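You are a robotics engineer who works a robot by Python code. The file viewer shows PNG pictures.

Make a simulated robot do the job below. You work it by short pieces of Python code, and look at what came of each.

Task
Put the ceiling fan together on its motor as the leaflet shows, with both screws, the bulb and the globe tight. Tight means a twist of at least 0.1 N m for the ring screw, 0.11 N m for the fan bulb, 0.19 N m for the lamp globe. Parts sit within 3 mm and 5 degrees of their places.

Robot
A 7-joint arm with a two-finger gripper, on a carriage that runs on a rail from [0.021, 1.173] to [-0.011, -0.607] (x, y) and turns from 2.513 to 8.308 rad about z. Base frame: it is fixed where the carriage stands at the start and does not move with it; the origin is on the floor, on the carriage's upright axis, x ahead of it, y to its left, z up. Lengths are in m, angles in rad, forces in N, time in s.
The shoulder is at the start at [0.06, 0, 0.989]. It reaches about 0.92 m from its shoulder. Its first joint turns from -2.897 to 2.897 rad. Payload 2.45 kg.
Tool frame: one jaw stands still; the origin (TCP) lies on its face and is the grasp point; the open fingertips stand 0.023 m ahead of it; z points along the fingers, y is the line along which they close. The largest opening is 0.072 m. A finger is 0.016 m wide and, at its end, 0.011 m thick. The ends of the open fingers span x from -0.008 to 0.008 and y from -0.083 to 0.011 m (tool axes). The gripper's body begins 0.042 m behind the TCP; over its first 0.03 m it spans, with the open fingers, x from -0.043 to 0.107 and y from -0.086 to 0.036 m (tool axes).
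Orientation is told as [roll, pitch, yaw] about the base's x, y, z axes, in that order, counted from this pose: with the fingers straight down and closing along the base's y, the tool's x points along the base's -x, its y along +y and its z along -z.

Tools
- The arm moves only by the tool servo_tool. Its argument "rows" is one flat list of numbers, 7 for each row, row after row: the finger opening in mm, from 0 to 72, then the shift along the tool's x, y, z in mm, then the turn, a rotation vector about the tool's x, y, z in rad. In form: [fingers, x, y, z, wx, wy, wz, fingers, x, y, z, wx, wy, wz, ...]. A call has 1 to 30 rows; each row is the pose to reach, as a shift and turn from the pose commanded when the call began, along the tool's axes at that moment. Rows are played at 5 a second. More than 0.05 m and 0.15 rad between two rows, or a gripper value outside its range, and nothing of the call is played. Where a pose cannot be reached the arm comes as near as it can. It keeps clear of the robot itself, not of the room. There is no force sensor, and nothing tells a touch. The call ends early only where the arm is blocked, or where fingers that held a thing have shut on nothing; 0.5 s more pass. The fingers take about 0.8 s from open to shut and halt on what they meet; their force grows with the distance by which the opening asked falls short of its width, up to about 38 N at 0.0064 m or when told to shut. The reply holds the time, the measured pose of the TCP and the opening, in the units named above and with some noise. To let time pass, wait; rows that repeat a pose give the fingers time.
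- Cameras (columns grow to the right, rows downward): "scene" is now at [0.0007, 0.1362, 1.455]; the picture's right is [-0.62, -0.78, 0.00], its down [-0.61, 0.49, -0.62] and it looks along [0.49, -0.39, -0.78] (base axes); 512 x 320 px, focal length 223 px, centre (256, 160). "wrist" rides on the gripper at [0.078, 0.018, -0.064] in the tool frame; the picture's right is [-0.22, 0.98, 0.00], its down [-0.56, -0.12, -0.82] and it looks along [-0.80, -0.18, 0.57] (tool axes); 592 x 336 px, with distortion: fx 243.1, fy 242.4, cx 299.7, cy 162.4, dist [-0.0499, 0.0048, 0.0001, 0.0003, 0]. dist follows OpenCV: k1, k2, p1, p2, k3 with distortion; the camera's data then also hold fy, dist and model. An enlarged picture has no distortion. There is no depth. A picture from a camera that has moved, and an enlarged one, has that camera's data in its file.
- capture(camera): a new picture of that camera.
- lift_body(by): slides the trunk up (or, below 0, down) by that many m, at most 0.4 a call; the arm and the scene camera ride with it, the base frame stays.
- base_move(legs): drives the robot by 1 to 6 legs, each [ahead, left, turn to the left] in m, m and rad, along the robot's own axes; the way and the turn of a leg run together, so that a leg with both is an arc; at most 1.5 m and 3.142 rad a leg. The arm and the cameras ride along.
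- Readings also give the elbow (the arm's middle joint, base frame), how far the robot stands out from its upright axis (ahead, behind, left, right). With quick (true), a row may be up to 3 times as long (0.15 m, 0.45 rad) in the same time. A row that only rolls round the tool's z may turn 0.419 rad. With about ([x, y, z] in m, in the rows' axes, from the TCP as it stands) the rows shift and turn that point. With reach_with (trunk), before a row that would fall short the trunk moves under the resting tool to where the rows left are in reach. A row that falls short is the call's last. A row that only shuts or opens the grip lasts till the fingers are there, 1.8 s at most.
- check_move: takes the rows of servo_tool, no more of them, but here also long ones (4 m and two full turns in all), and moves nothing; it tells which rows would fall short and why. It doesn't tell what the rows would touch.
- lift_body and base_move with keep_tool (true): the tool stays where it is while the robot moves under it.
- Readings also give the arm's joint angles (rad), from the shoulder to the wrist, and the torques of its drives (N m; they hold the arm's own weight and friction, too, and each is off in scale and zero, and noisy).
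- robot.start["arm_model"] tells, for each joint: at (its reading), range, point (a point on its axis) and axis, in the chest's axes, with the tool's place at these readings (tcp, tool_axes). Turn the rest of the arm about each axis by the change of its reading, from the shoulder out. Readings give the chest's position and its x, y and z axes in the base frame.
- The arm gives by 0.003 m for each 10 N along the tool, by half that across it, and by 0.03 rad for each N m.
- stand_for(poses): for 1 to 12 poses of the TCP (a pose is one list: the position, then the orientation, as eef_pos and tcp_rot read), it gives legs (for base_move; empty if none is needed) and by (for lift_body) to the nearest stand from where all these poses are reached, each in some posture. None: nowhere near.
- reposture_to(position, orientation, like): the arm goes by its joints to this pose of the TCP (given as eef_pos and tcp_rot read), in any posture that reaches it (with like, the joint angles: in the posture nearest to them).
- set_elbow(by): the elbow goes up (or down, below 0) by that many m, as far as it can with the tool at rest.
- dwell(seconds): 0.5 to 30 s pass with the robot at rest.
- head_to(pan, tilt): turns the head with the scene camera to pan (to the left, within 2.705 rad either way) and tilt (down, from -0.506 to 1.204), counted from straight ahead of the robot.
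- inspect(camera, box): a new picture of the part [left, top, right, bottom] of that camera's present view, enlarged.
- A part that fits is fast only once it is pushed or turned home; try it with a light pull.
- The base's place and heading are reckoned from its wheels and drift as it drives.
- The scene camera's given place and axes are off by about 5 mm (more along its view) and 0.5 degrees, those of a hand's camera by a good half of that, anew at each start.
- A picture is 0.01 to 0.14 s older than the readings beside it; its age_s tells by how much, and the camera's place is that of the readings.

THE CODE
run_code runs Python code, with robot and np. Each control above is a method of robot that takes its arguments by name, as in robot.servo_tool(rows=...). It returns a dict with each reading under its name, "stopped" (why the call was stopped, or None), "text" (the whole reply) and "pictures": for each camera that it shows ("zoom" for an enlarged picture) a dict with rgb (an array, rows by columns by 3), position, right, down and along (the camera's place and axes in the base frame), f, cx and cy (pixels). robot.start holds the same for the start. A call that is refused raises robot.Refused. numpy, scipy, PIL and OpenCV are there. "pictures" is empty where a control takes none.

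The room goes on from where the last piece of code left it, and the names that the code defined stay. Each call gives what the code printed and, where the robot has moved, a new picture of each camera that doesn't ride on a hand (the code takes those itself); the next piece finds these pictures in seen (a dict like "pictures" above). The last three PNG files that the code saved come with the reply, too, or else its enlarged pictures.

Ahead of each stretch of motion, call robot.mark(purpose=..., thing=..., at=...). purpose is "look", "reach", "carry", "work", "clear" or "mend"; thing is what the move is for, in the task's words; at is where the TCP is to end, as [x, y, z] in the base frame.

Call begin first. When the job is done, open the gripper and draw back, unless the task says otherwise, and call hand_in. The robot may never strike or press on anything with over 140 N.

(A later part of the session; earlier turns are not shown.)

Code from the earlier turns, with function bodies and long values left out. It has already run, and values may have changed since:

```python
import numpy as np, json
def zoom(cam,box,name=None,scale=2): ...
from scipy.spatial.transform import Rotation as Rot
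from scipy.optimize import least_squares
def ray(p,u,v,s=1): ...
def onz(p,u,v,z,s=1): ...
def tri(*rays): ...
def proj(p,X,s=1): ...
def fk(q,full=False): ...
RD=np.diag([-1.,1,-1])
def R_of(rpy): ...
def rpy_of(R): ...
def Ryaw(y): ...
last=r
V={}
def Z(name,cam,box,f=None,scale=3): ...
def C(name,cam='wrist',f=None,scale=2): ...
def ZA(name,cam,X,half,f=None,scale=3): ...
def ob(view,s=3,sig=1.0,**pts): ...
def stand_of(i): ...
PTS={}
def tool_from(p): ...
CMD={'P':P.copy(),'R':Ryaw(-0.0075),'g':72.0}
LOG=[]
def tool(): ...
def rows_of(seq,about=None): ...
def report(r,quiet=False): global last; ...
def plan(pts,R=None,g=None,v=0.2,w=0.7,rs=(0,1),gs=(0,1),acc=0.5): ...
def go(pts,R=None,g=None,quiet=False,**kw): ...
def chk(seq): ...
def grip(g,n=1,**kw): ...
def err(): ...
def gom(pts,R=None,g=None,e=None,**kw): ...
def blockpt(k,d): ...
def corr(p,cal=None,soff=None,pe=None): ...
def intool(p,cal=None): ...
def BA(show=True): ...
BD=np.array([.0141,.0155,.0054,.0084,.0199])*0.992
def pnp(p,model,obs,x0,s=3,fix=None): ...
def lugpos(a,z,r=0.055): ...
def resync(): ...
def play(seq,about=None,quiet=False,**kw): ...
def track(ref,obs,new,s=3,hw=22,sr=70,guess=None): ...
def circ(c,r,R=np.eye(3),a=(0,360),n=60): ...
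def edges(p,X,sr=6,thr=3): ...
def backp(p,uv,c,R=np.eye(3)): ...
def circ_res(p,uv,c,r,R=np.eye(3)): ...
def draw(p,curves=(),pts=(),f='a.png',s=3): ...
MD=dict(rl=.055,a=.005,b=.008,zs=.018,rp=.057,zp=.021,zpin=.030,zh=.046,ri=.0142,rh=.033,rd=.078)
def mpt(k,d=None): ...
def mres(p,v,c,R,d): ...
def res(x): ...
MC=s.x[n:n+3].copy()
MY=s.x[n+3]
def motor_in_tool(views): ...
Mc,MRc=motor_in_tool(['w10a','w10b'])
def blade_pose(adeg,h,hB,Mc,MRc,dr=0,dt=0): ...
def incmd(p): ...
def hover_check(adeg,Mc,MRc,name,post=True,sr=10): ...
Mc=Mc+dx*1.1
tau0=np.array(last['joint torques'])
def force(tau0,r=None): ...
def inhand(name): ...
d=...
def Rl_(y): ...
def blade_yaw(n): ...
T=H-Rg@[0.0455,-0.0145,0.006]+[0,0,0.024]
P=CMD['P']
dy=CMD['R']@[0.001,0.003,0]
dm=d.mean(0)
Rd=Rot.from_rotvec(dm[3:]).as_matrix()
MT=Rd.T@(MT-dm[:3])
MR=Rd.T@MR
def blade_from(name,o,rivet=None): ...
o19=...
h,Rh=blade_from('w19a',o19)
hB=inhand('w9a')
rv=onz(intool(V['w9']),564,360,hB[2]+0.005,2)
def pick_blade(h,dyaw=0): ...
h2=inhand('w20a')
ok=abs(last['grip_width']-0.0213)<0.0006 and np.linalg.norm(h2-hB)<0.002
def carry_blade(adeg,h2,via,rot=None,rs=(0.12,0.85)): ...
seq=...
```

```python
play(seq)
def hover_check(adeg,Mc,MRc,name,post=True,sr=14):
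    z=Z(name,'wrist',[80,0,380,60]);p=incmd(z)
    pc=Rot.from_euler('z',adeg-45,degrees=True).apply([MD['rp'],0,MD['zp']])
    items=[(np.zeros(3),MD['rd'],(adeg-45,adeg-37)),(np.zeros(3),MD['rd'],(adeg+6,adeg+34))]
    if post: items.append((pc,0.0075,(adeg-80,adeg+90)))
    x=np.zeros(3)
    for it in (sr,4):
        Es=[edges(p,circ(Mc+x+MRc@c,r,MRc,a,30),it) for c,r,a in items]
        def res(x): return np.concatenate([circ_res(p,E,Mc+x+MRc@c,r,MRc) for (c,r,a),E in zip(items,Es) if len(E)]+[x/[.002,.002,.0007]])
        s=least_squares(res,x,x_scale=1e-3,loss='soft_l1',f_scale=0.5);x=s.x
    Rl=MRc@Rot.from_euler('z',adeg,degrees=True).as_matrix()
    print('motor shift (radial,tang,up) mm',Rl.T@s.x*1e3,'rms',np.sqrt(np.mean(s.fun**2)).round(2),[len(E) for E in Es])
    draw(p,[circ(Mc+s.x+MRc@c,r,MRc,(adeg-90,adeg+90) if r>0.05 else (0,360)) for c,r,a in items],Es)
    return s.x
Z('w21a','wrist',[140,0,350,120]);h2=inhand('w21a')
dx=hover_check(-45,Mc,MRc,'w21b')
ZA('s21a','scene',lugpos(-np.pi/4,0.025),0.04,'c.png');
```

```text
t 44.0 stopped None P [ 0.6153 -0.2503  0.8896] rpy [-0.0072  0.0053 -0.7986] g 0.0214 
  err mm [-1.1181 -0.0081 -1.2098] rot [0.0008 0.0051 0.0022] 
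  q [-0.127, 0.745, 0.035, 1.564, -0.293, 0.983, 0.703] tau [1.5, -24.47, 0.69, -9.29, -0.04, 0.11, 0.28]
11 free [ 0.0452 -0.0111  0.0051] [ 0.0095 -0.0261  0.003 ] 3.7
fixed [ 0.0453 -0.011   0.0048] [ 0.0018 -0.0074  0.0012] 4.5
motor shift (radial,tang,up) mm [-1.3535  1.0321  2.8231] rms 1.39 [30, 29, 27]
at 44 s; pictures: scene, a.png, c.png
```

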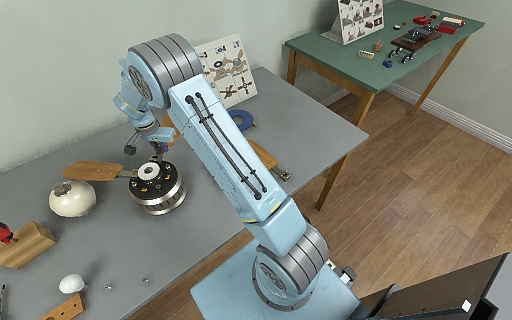

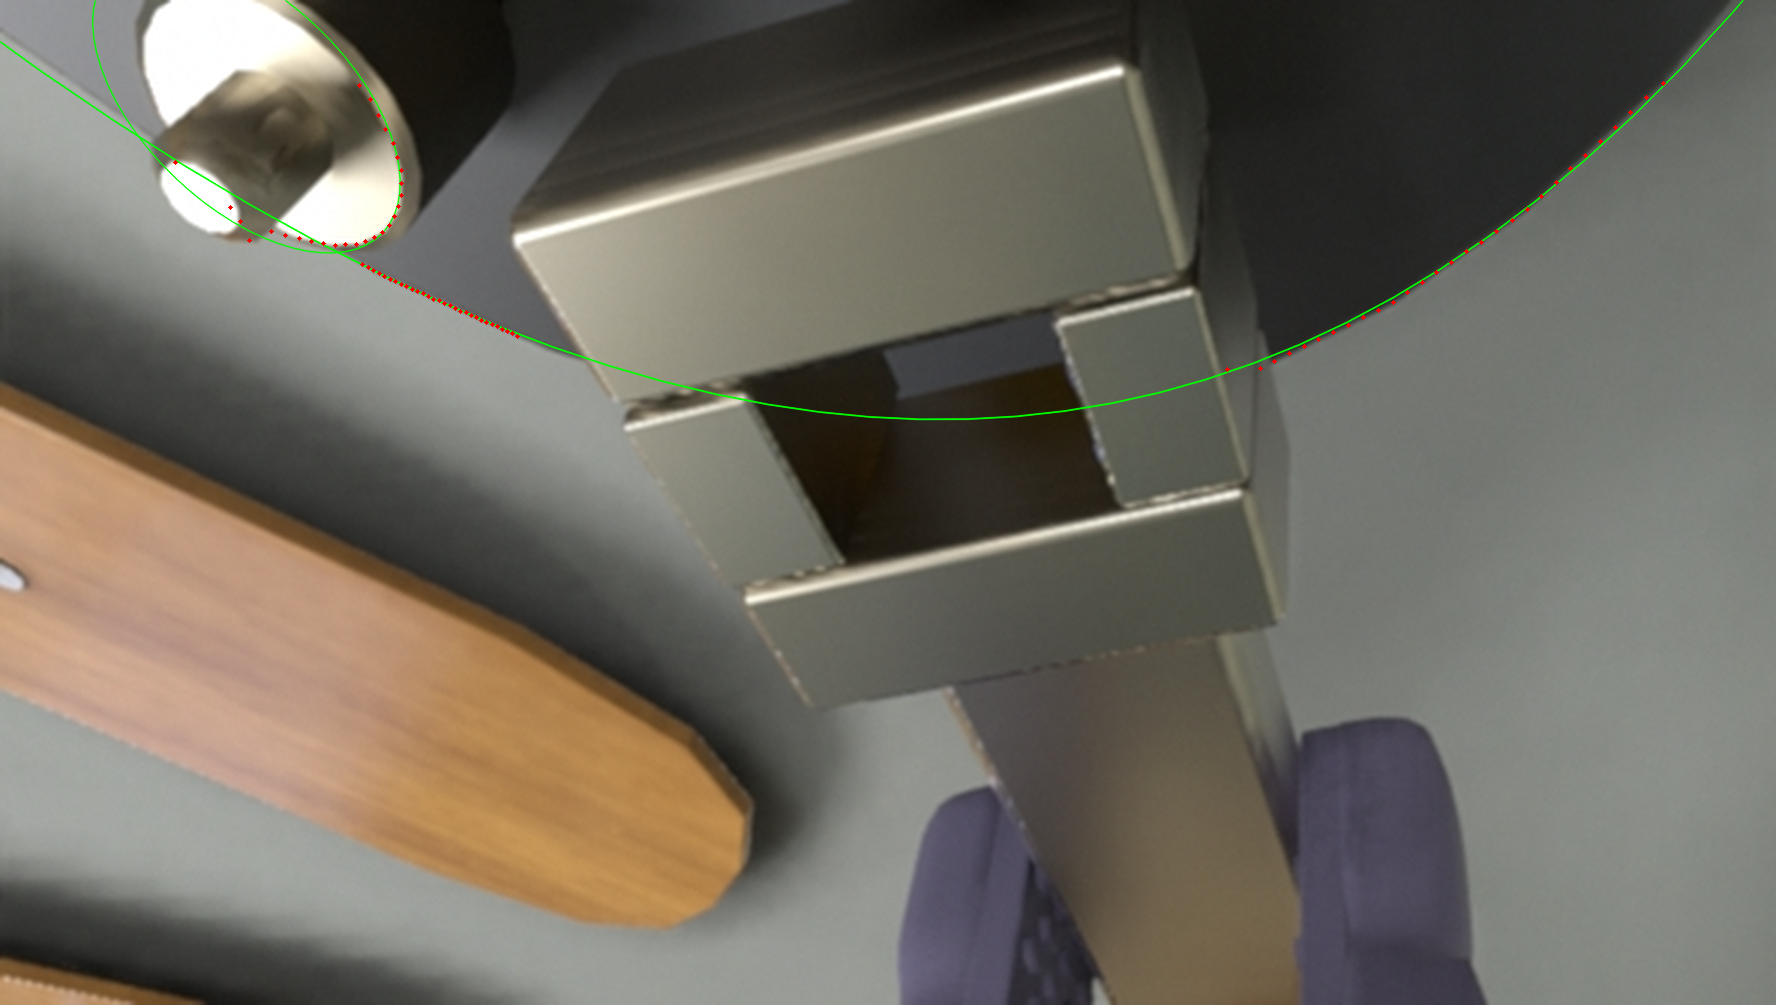

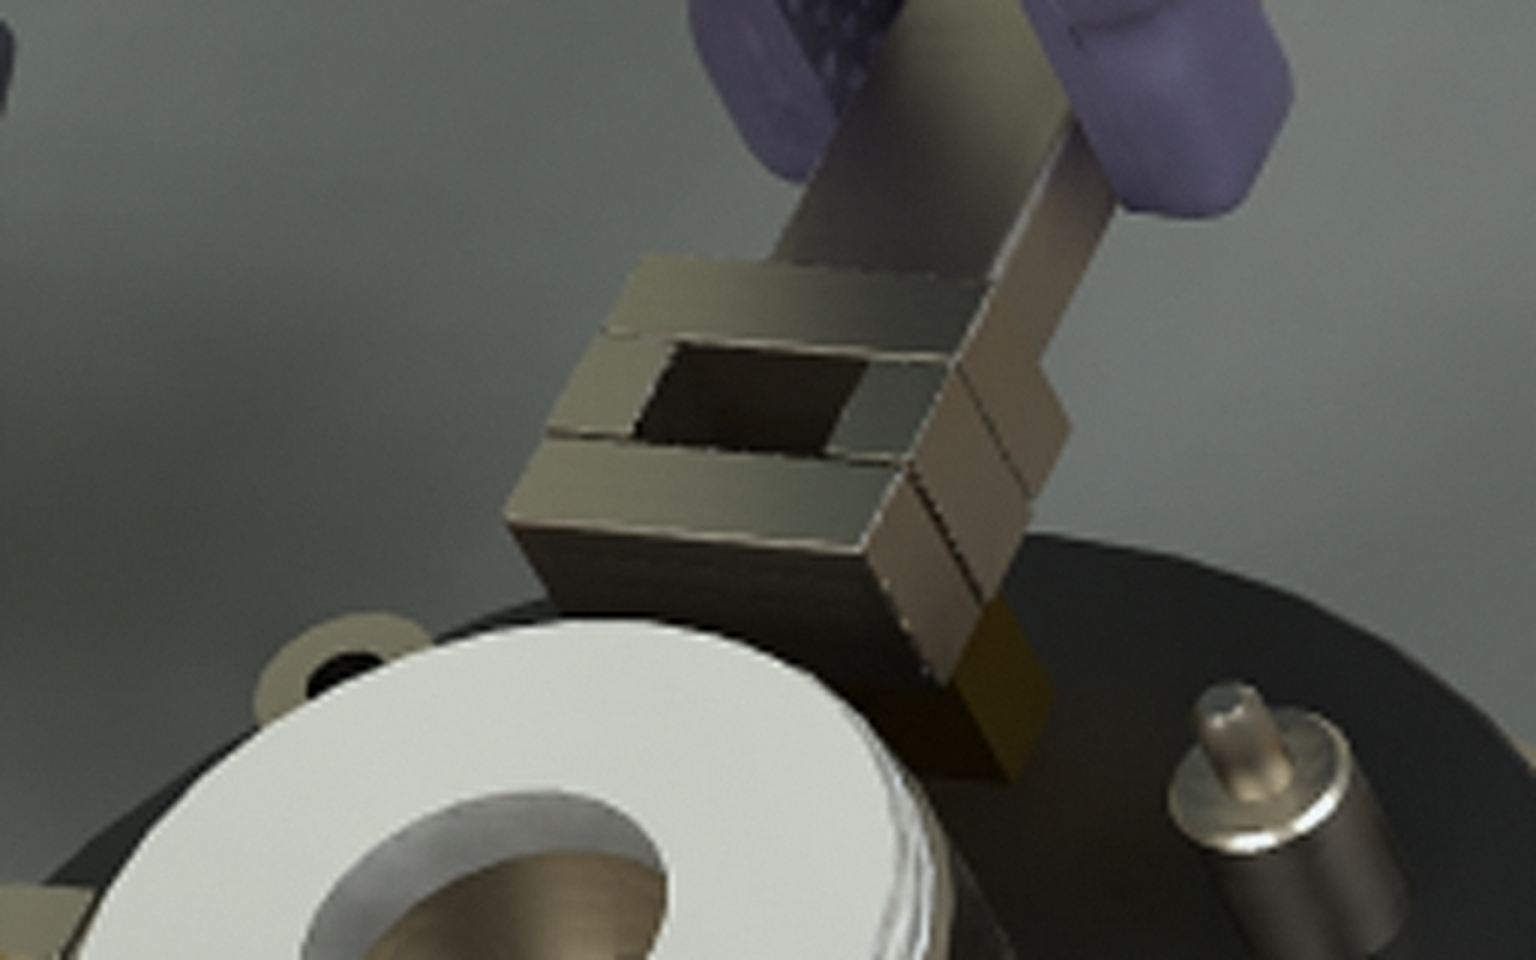

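```python
def Rmeas():
    r,Pm,Rm,Pc,Rc=LOG[-1];return Rot.from_matrix([R_of(r['tcp_rot']),Rm]).mean().as_matrix()
def incmd(p):
    q=intool(p);R=Rmeas();q.update(position=CMD['P']+R@q['position'],right=R@q['right'],down=R@q['down'],along=R@q['along']);return q
def Rcmd(Rtrue): return CMD['R']@Rmeas().T@Rtrue
MRc=Rot.from_rotvec([0,0,-0.016]).as_matrix()
def hover_check(adeg,Mc,MRc,name,rp=0.0075,sr=14):
    z=Z(name,'wrist',[80,0,380,60]);p=incmd(z)
    pc=Rot.from_euler('z',adeg-45,degrees=True).apply([MD['rp'],0,MD['zp']])
    items=[(np.zeros(3),MD['rd'],(adeg-45,adeg-37)),(np.zeros(3),MD['rd'],(adeg+10,adeg+34))]
    items+=[(pc,rp,(adeg-80,adeg+90))] if rp>0.007 else [(pc,rp,(adeg-20,adeg+100)),(pc,rp,(adeg-160,adeg-115))]
    x=np.zeros(3)
    for it in (sr,4):
        Es=[edges(p,circ(Mc+x+MRc@c,r,MRc,a,30),it) for c,r,a in items]
        def res(x): return np.concatenate([circ_res(p,E,Mc+x+MRc@c,r,MRc) for (c,r,a),E in zip(items,Es) if len(E)]+[x/[.002,.002,.0003]])
        s=least_squares(res,x,x_scale=1e-3,loss='soft_l1',f_scale=1);x=s.x
    Rl=MRc@Rot.from_euler('z',adeg,degrees=True).as_matrix()
    print('motor shift (radial,tang,up) mm',Rl.T@s.x*1e3,'rms',np.sqrt(np.mean(s.fun**2)).round(2),[len(E) for E in Es])
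    print('hole rel. lug',(Rl.T@(CMD['P']+Rmeas()@(h2+[0,0,.0198])-Mc-x)-[MD['rl'],0,0])*1e3)
    draw(p,[circ(Mc+s.x+MRc@c,r,MRc,(adeg-90,adeg+90) if r>0.05 else (0,360)) for c,r,a in items],Es)
    return s.x
dx=hover_check(-45,Mc,MRc,'w21b',0.0065)
p=corr(V['s21a']);Rl=Rot.from_euler('z',-np.pi/4+MY).as_matrix()
L=onz(p,1012,785,0.839,3)-Rl@[-MD['a'],-MD['b'],0]
for h in (0.023,0.024,0.025):
    B=np.mean([onz(p,*uv,0.839+h+0.0198,3) for uv in [(678,340),(870,355),(826,457),(630,440)]],0);print(h,Rl.T@(B-L)*1e3)
```

```text
motor shift (radial,tang,up) mm [ 0.3093 -0.6705  0.1222] rms 0.69 [30, 30, 30, 30]
hole rel. lug [-0.2883  0.6542 25.051 ]
0.023 [ 2.0179  2.7023 42.8   ]
0.024 [ 1.2691  2.0126 43.8   ]
0.025 [ 0.5203  1.323  44.8   ]
at 44 s; pictures: a.png
```

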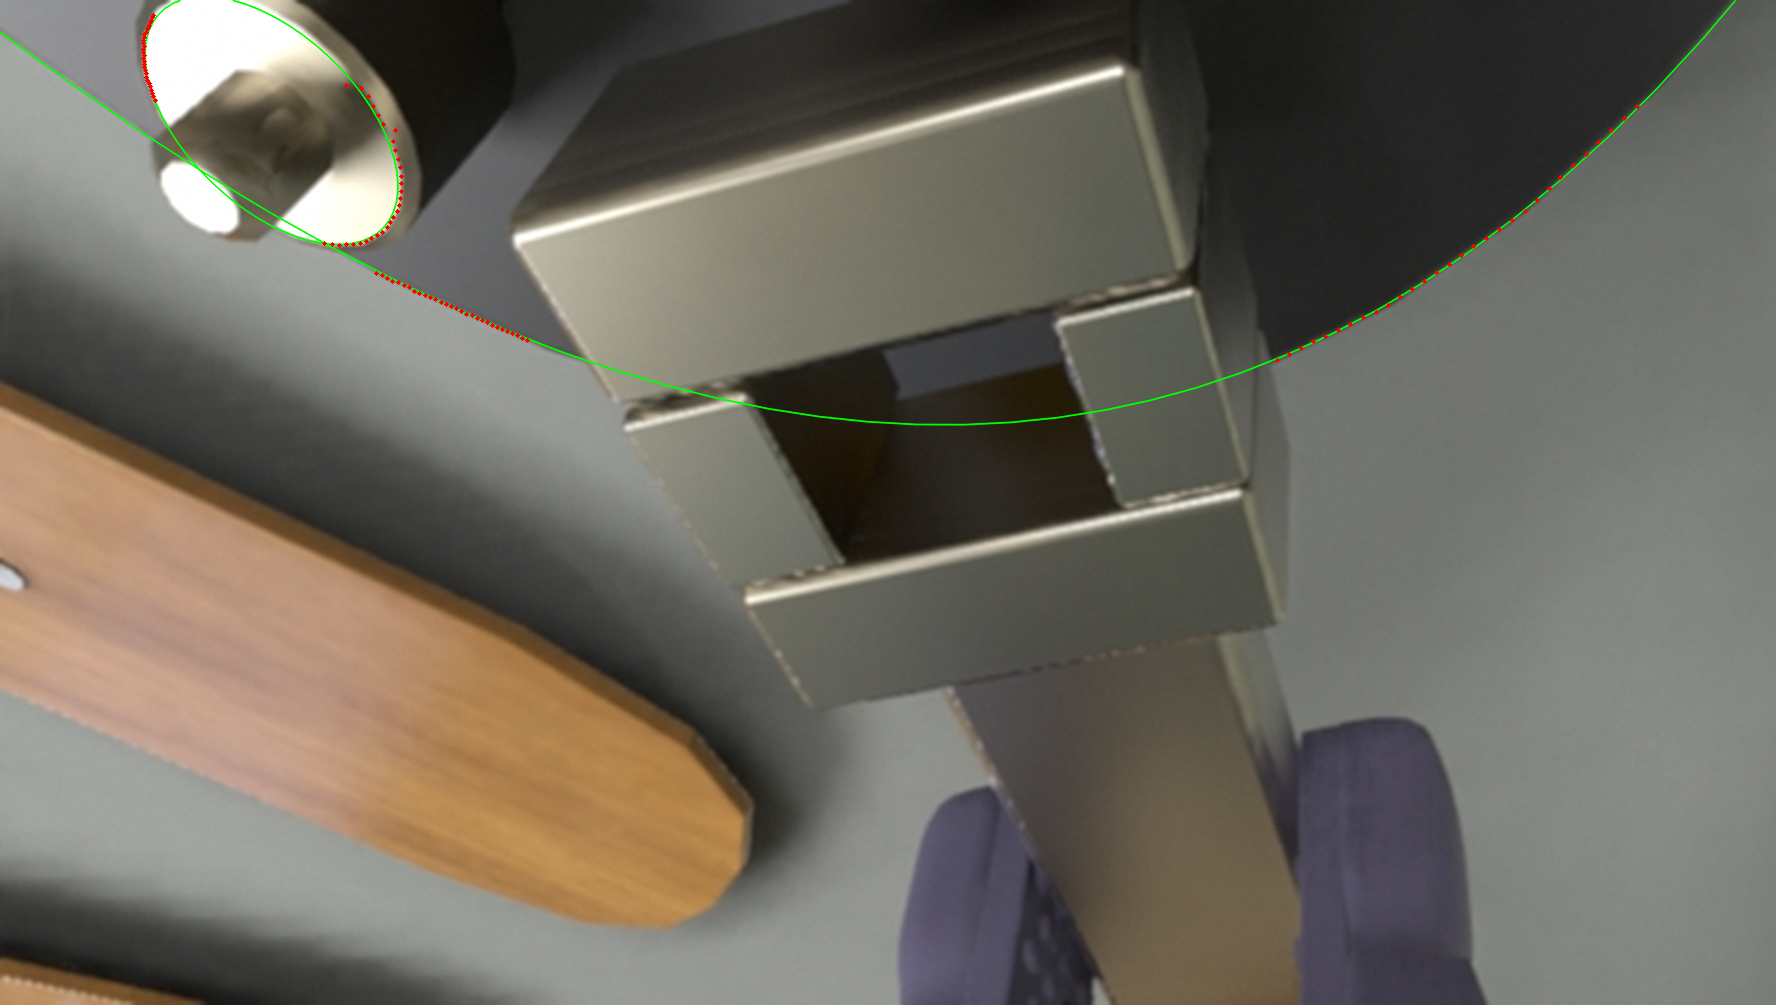

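```python
def seat_blade(adeg,dx,dr=0,dt=0):
    global tau0
    T,Rt=blade_pose(adeg,0.0,h2,Mc+dx,MRc,dr,dt);tau0=np.array(last['joint torques'])
    go([T+[0,0,0.023],T+[0,0,0.020],T-[0,0,0.0015]],Rcmd(Rt),v=0.025,rs=(0,0.2))
    print(force(tau0))
seat_blade(-45,dx,-0.0002,-0.0002)
Z('w22a','wrist',[140,0,350,120],'b.png',2);
```

```text
t 45.8 stopped None P [ 0.6144 -0.253   0.8633] rpy [ 0.0035  0.0045 -0.8048] g 0.0214 
  err mm [-1.1689 -1.8873 -1.1709] rot [ 0.0064  0.0048 -0.0004] 
  q [-0.124, 0.782, 0.037, 1.587, -0.267, 0.904, 0.728] tau [2.51, -22.56, -0.44, -9.0, -0.39, -0.44, 0.3]
[-1.83  1.59  4.33  0.13  0.27  0.02]
at 46 s; pictures: scene, b.png
```

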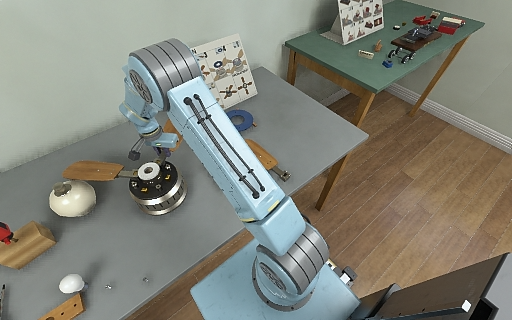

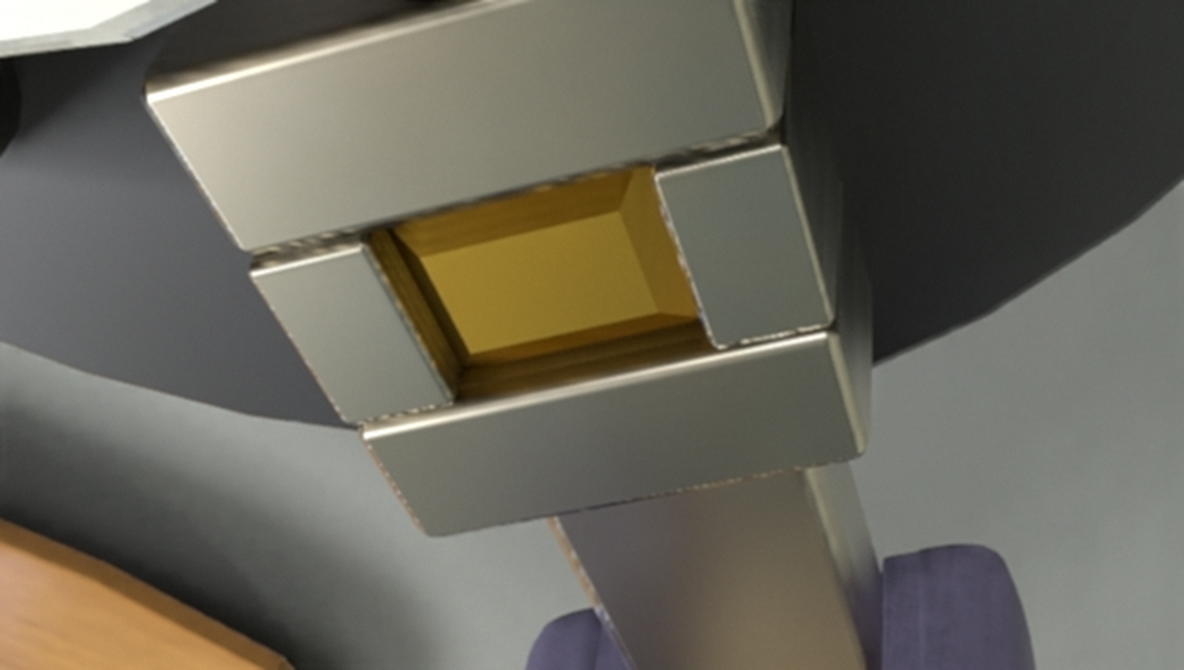

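```python
def leave_to(T,Rg,via,thing,g=32,rs=(0.1,0.9),dz=0.024,**kw):
    P=CMD['P'];dy=CMD['R']@[0.001,0.003,0]
    robot.mark(purpose='clear',thing='fan blade',at=(P+[0,0,0.08]).tolist())
    play([(P,CMD['R'],32),(P+dy,CMD['R'],32)],quiet=True)
    robot.mark(purpose='reach',thing=thing,at=(T-[0,0,dz]).tolist())
    play(plan([P+dy+[0,0,0.035],P+dy+[0,0,0.085]]+via+[T+[0,0,0.1],T],Rg,g,rs=rs,v=0.22,acc=0.7,**kw))
def pre_blade(n):
    Rg=Ryaw(blade_yaw(n)-0.004);H=PTS[n+'h']*[1,1,0]+[0.001,0.0005,0.760];return H-Rg@[0.0458,-0.0145,0.006]+[0,0,0.024],Rg
T,Rg=pre_blade('b2')
leave_to(T,Rg,[[0.48,-0.41,0.945]],'fan blade')
C('w23',f='a.png');Z('w23a','wrist',[140,0,350,120],'b.png');ZA('s23a','scene',MC+[0,0,0.02],0.1,'c.png',2);
o=track('w19a',o19,'w23a',sr=30);print({k:np.round(v) for k,v in o.items()});h,Rh=blade_from('w23a',o)
```

```text
t 50.4 stopped None P [ 0.349  -0.567   0.7875] rpy [-0.0007  0.0039  0.0792] g 0.0319 
  err mm [-1.8752 -1.1866 -2.544 ] rot [-0.001   0.0039 -0.0018] 
  q [0.731, 0.675, 0.084, 2.29, -0.353, 0.216, -0.515] tau [0.88, -18.73, 0.69, -4.45, 0.1, -0.12, 0.32]
{'gw': array([487., 125.]), 'gG': array([630.,  90.]), 'hw': array([618., 359.]), 'hG': array([742., 332.]), 'hH': array([1066.,  252.]), 'hW': array([1219.,  216.]), 'Lw': array([707., 524.]), 'LW': array([1256.,  404.]), 'hGb': array([806., 149.])}
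[ 0.0446 -0.0134  0.0291] [-0.0004 -0.0027 -0.0027] 4.101717172090028
at 50 s; pictures: scene, a.png, b.png, c.png
```

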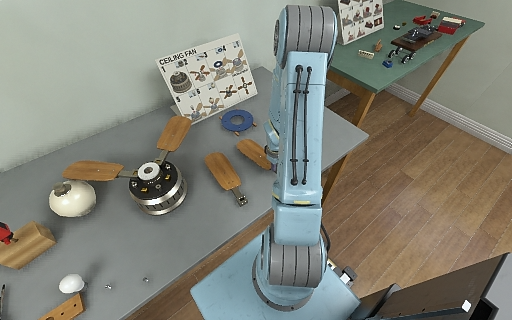

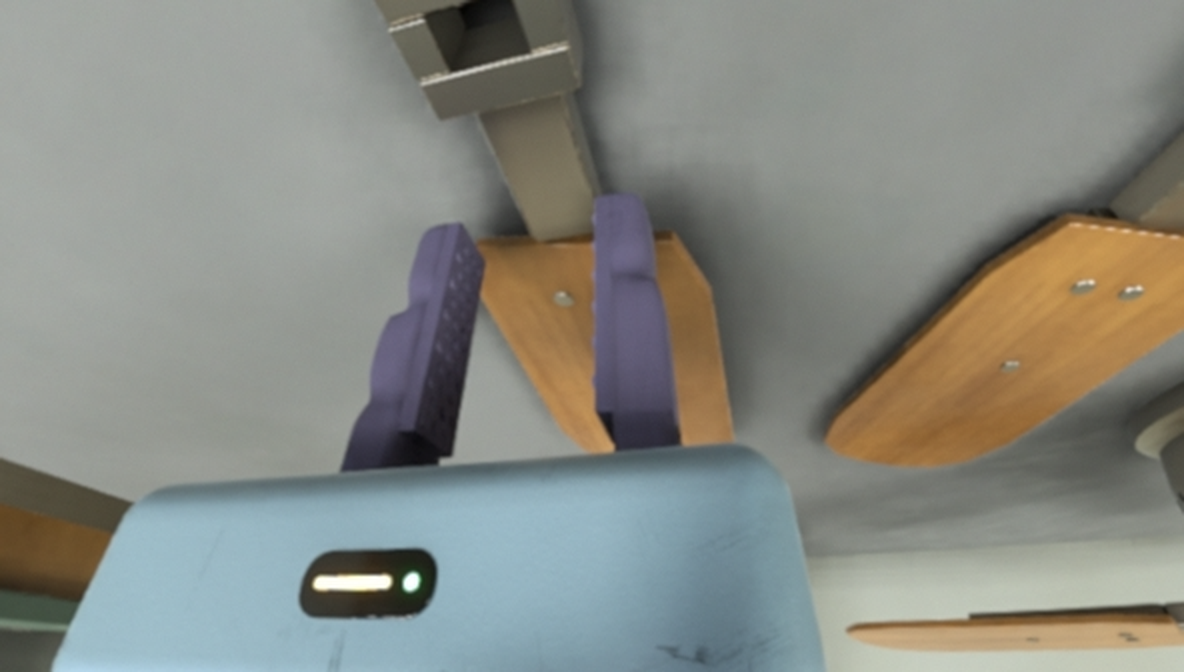

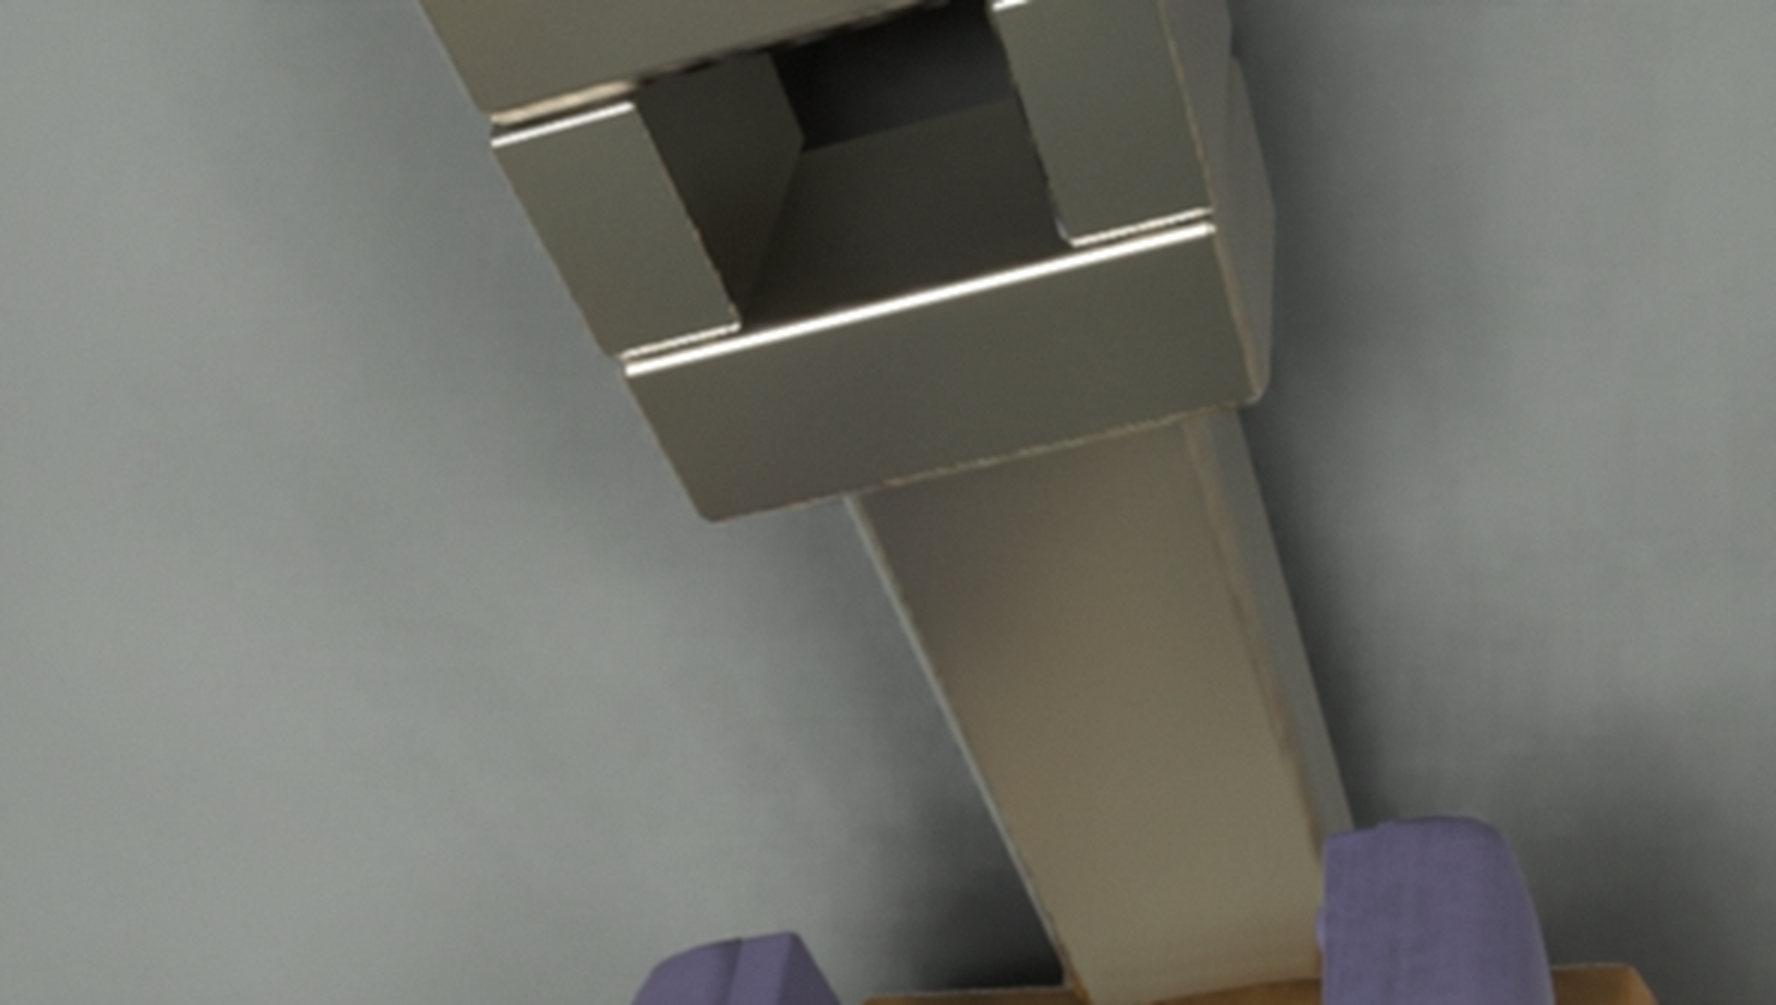

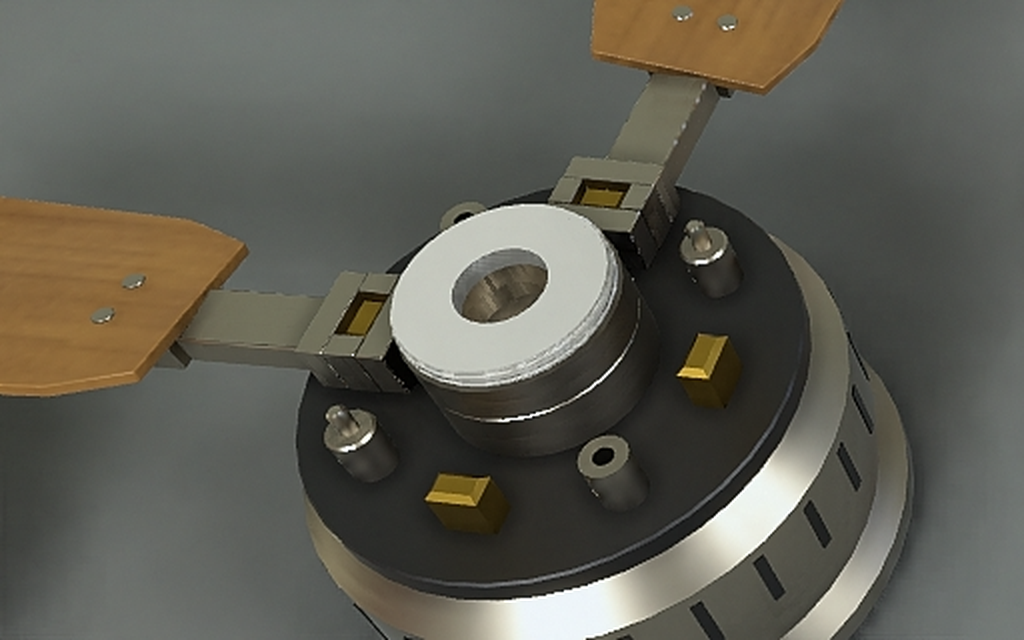

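```python
play(pick_blade(h,0.005))
Z('w24a','wrist',[140,0,350,120],'b.png',2);h2=inhand('w24a')
ok=abs(last['grip_width']-0.0213)<0.0006 and np.linalg.norm(h2-hB)<0.002
if ok:
    seq=carry_blade(135,h2,[[0.375,-0.46,0.955]],rs=(0.15,0.9))
    t=robot.check_move(rows=rows_of(seq[:30]))['text'];print(len(seq),t)
    if 'every row' in t:
        r=play(seq)
        if not r['stopped']:
            Z('w25a','wrist',[140,0,350,120]);h2=inhand('w25a')
            dx=hover_check(135,Mc,MRc,'w25b',0.0065,sr=18)
            C('w25',f='b.png');ZA('s25a','scene',lugpos(3*np.pi/4,0.025),0.04,'c.png');
```

```text
move [  1.3551  -2.0349 -23.9205]
t 52.4 stopped None P [ 0.3517 -0.5693  0.7637] rpy [-0.0033  0.0021  0.0853] g 0.0213 
  err mm [-0.5281 -1.5139 -2.3352] rot [-0.0034  0.0018 -0.0006] 
  q [0.709, 0.74, 0.056, 2.274, -0.347, 0.155, -0.494] tau [1.27, -18.85, 0.77, -3.68, 0.07, -0.1, 0.3]
12 free [ 0.047  -0.0114  0.0056] [-0.0005 -0.0203 -0.0011] 4.3
fixed [ 0.0471 -0.0114  0.0055] [-0.0003 -0.0059 -0.    ] 4.6
26 every row is in reach
t 58.2 stopped None P [ 0.4585 -0.1209  0.8899] rpy [ 0.0016 -0.0018  2.3391] g 0.0213 
  err mm [-0.7237 -0.2601 -1.7336] rot [ 0.0002  0.0024 -0.0011] 
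  q [0.07, 0.67, 0.763, 1.998, -0.911, 0.873, -1.466] tau [1.13, -18.84, 5.29, -7.65, 0.13, -0.08, 0.25]
9 free [ 0.0469 -0.0114  0.0058] [ 0.0083 -0.0207 -0.0011] 3.9
fixed [ 0.047  -0.0113  0.0055] [ 0.0022 -0.0051 -0.002 ] 4.3
motor shift (radial,tang,up) mm [0.9679 1.7236 0.9304] rms 2.32 [24, 30, 18, 20]
hole rel. lug [-0.9143 -1.4973 23.9927]
at 58 s; pictures: scene, a.png, b.png, c.png
```

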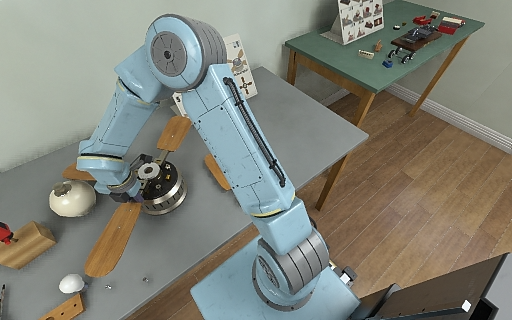

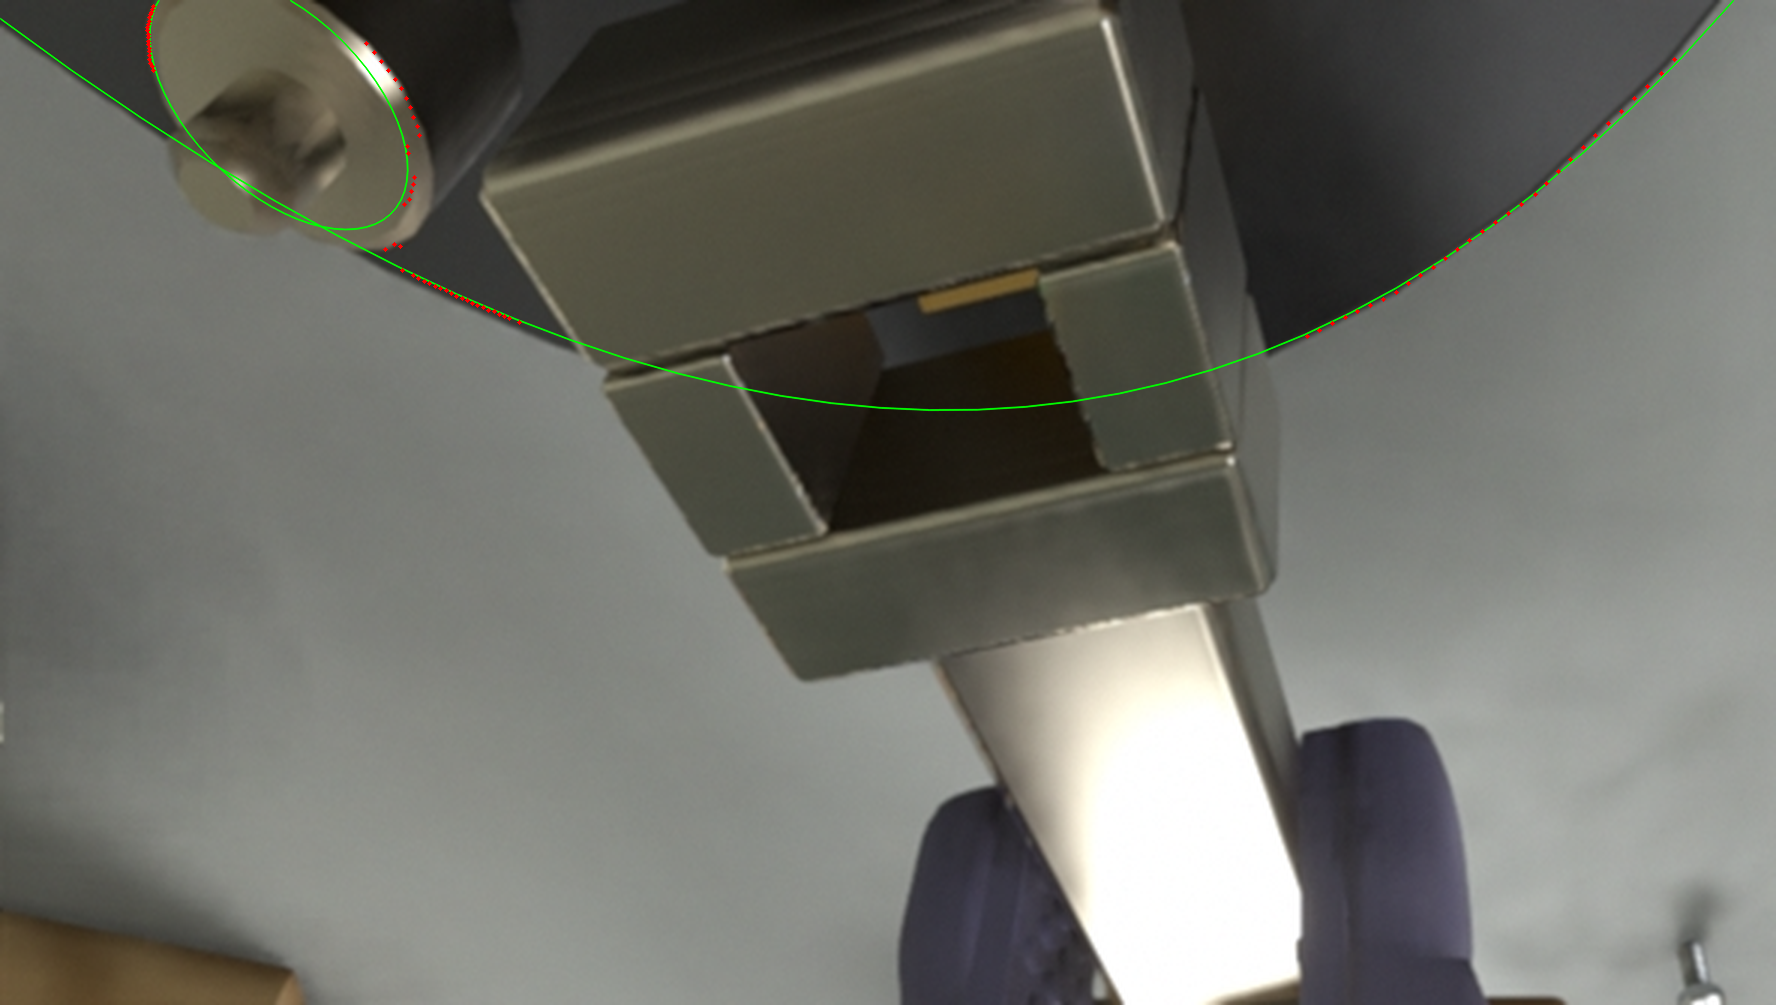

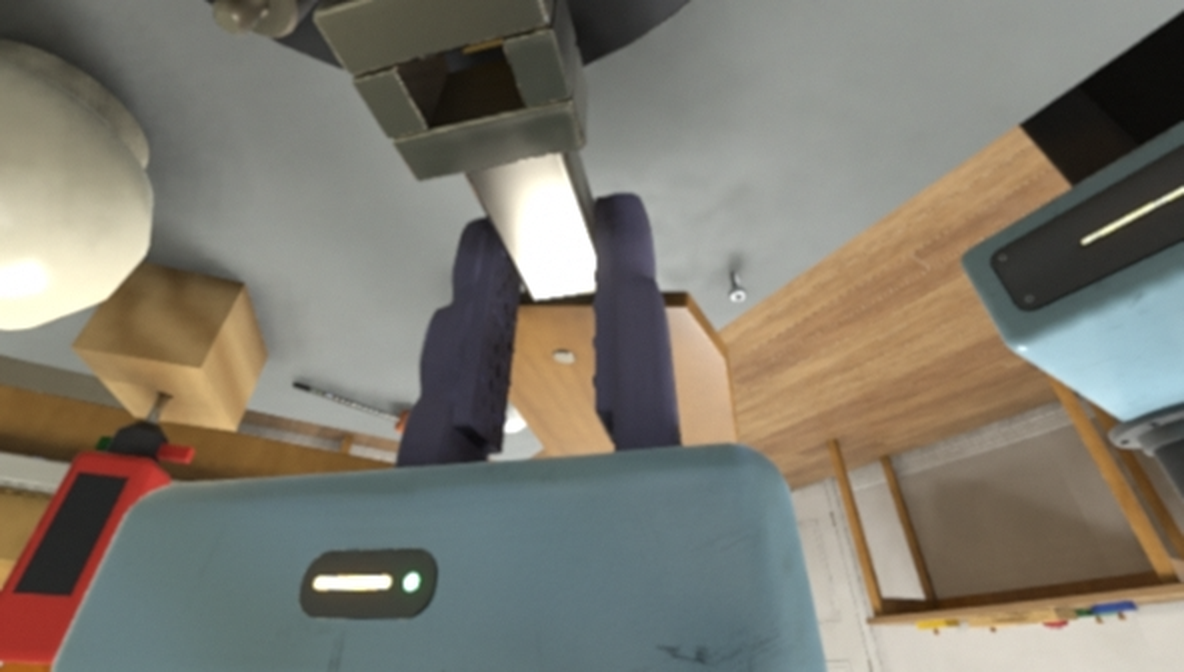

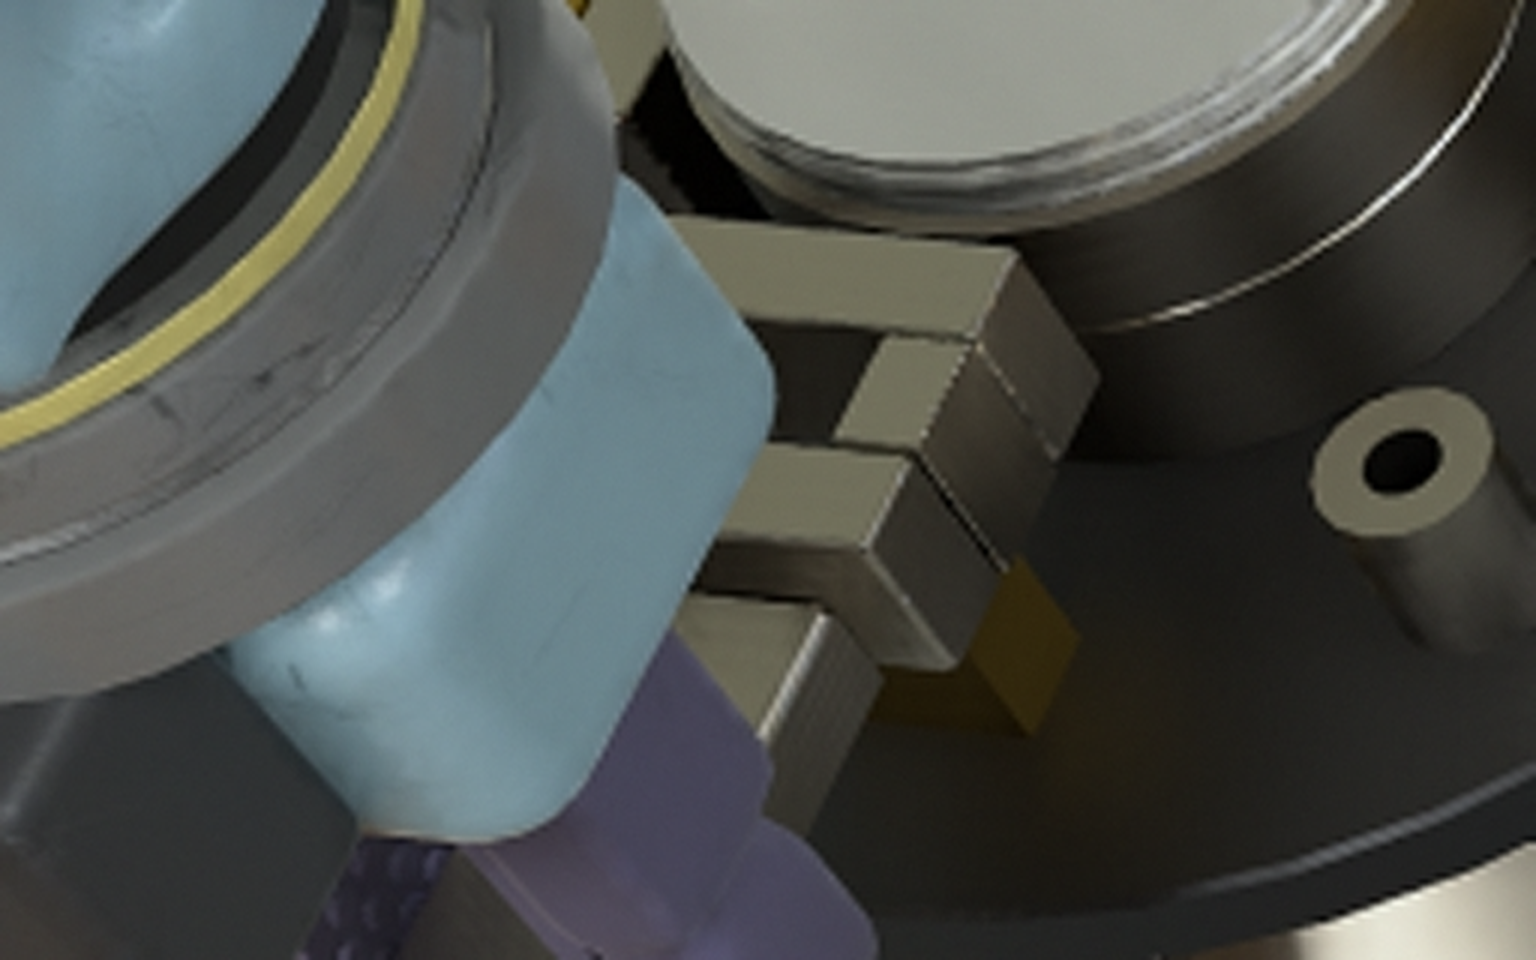

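```python
Rl=Rot.from_euler('z',3*np.pi/4+MY).as_matrix()
p=corr(V['s25a']);q=intool(V['w25b'])
L=onz(p,1030,738,0.839,3)-Rl@[MD['a'],MD['b'],0]
for h in (0.023,0.024,0.025):
    B=np.mean([onz(p,*uv,0.839+h+0.0198,3) for uv in [(884,332),(832,442)]],0)-Rl@[0,BD[3],0]
    c=onz(q,922,316,h2[2]+0.0198+h-MD['zs'],3)-RD@[MD['a'],-MD['b'],0]
    print(h,Rl.T@(B-L)*1e3,RD@(h2-c)*1e3)
ZA('w25c','wrist',PTS['sA'],0.025,'a.png');Z('w25d','wrist',[0,120,150,336],'b.png');
```

```text
0.023 [-3.1406 -1.6807 42.8   ] [-1.0387 -0.5082 26.2844]
0.024 [-2.5805 -1.0061 43.8   ] [-1.4455 -0.1432 27.2844]
0.025 [-2.0204 -0.3315 44.8   ] [-1.8523  0.2218 28.2844]
at 58 s; pictures: a.png, b.png
```

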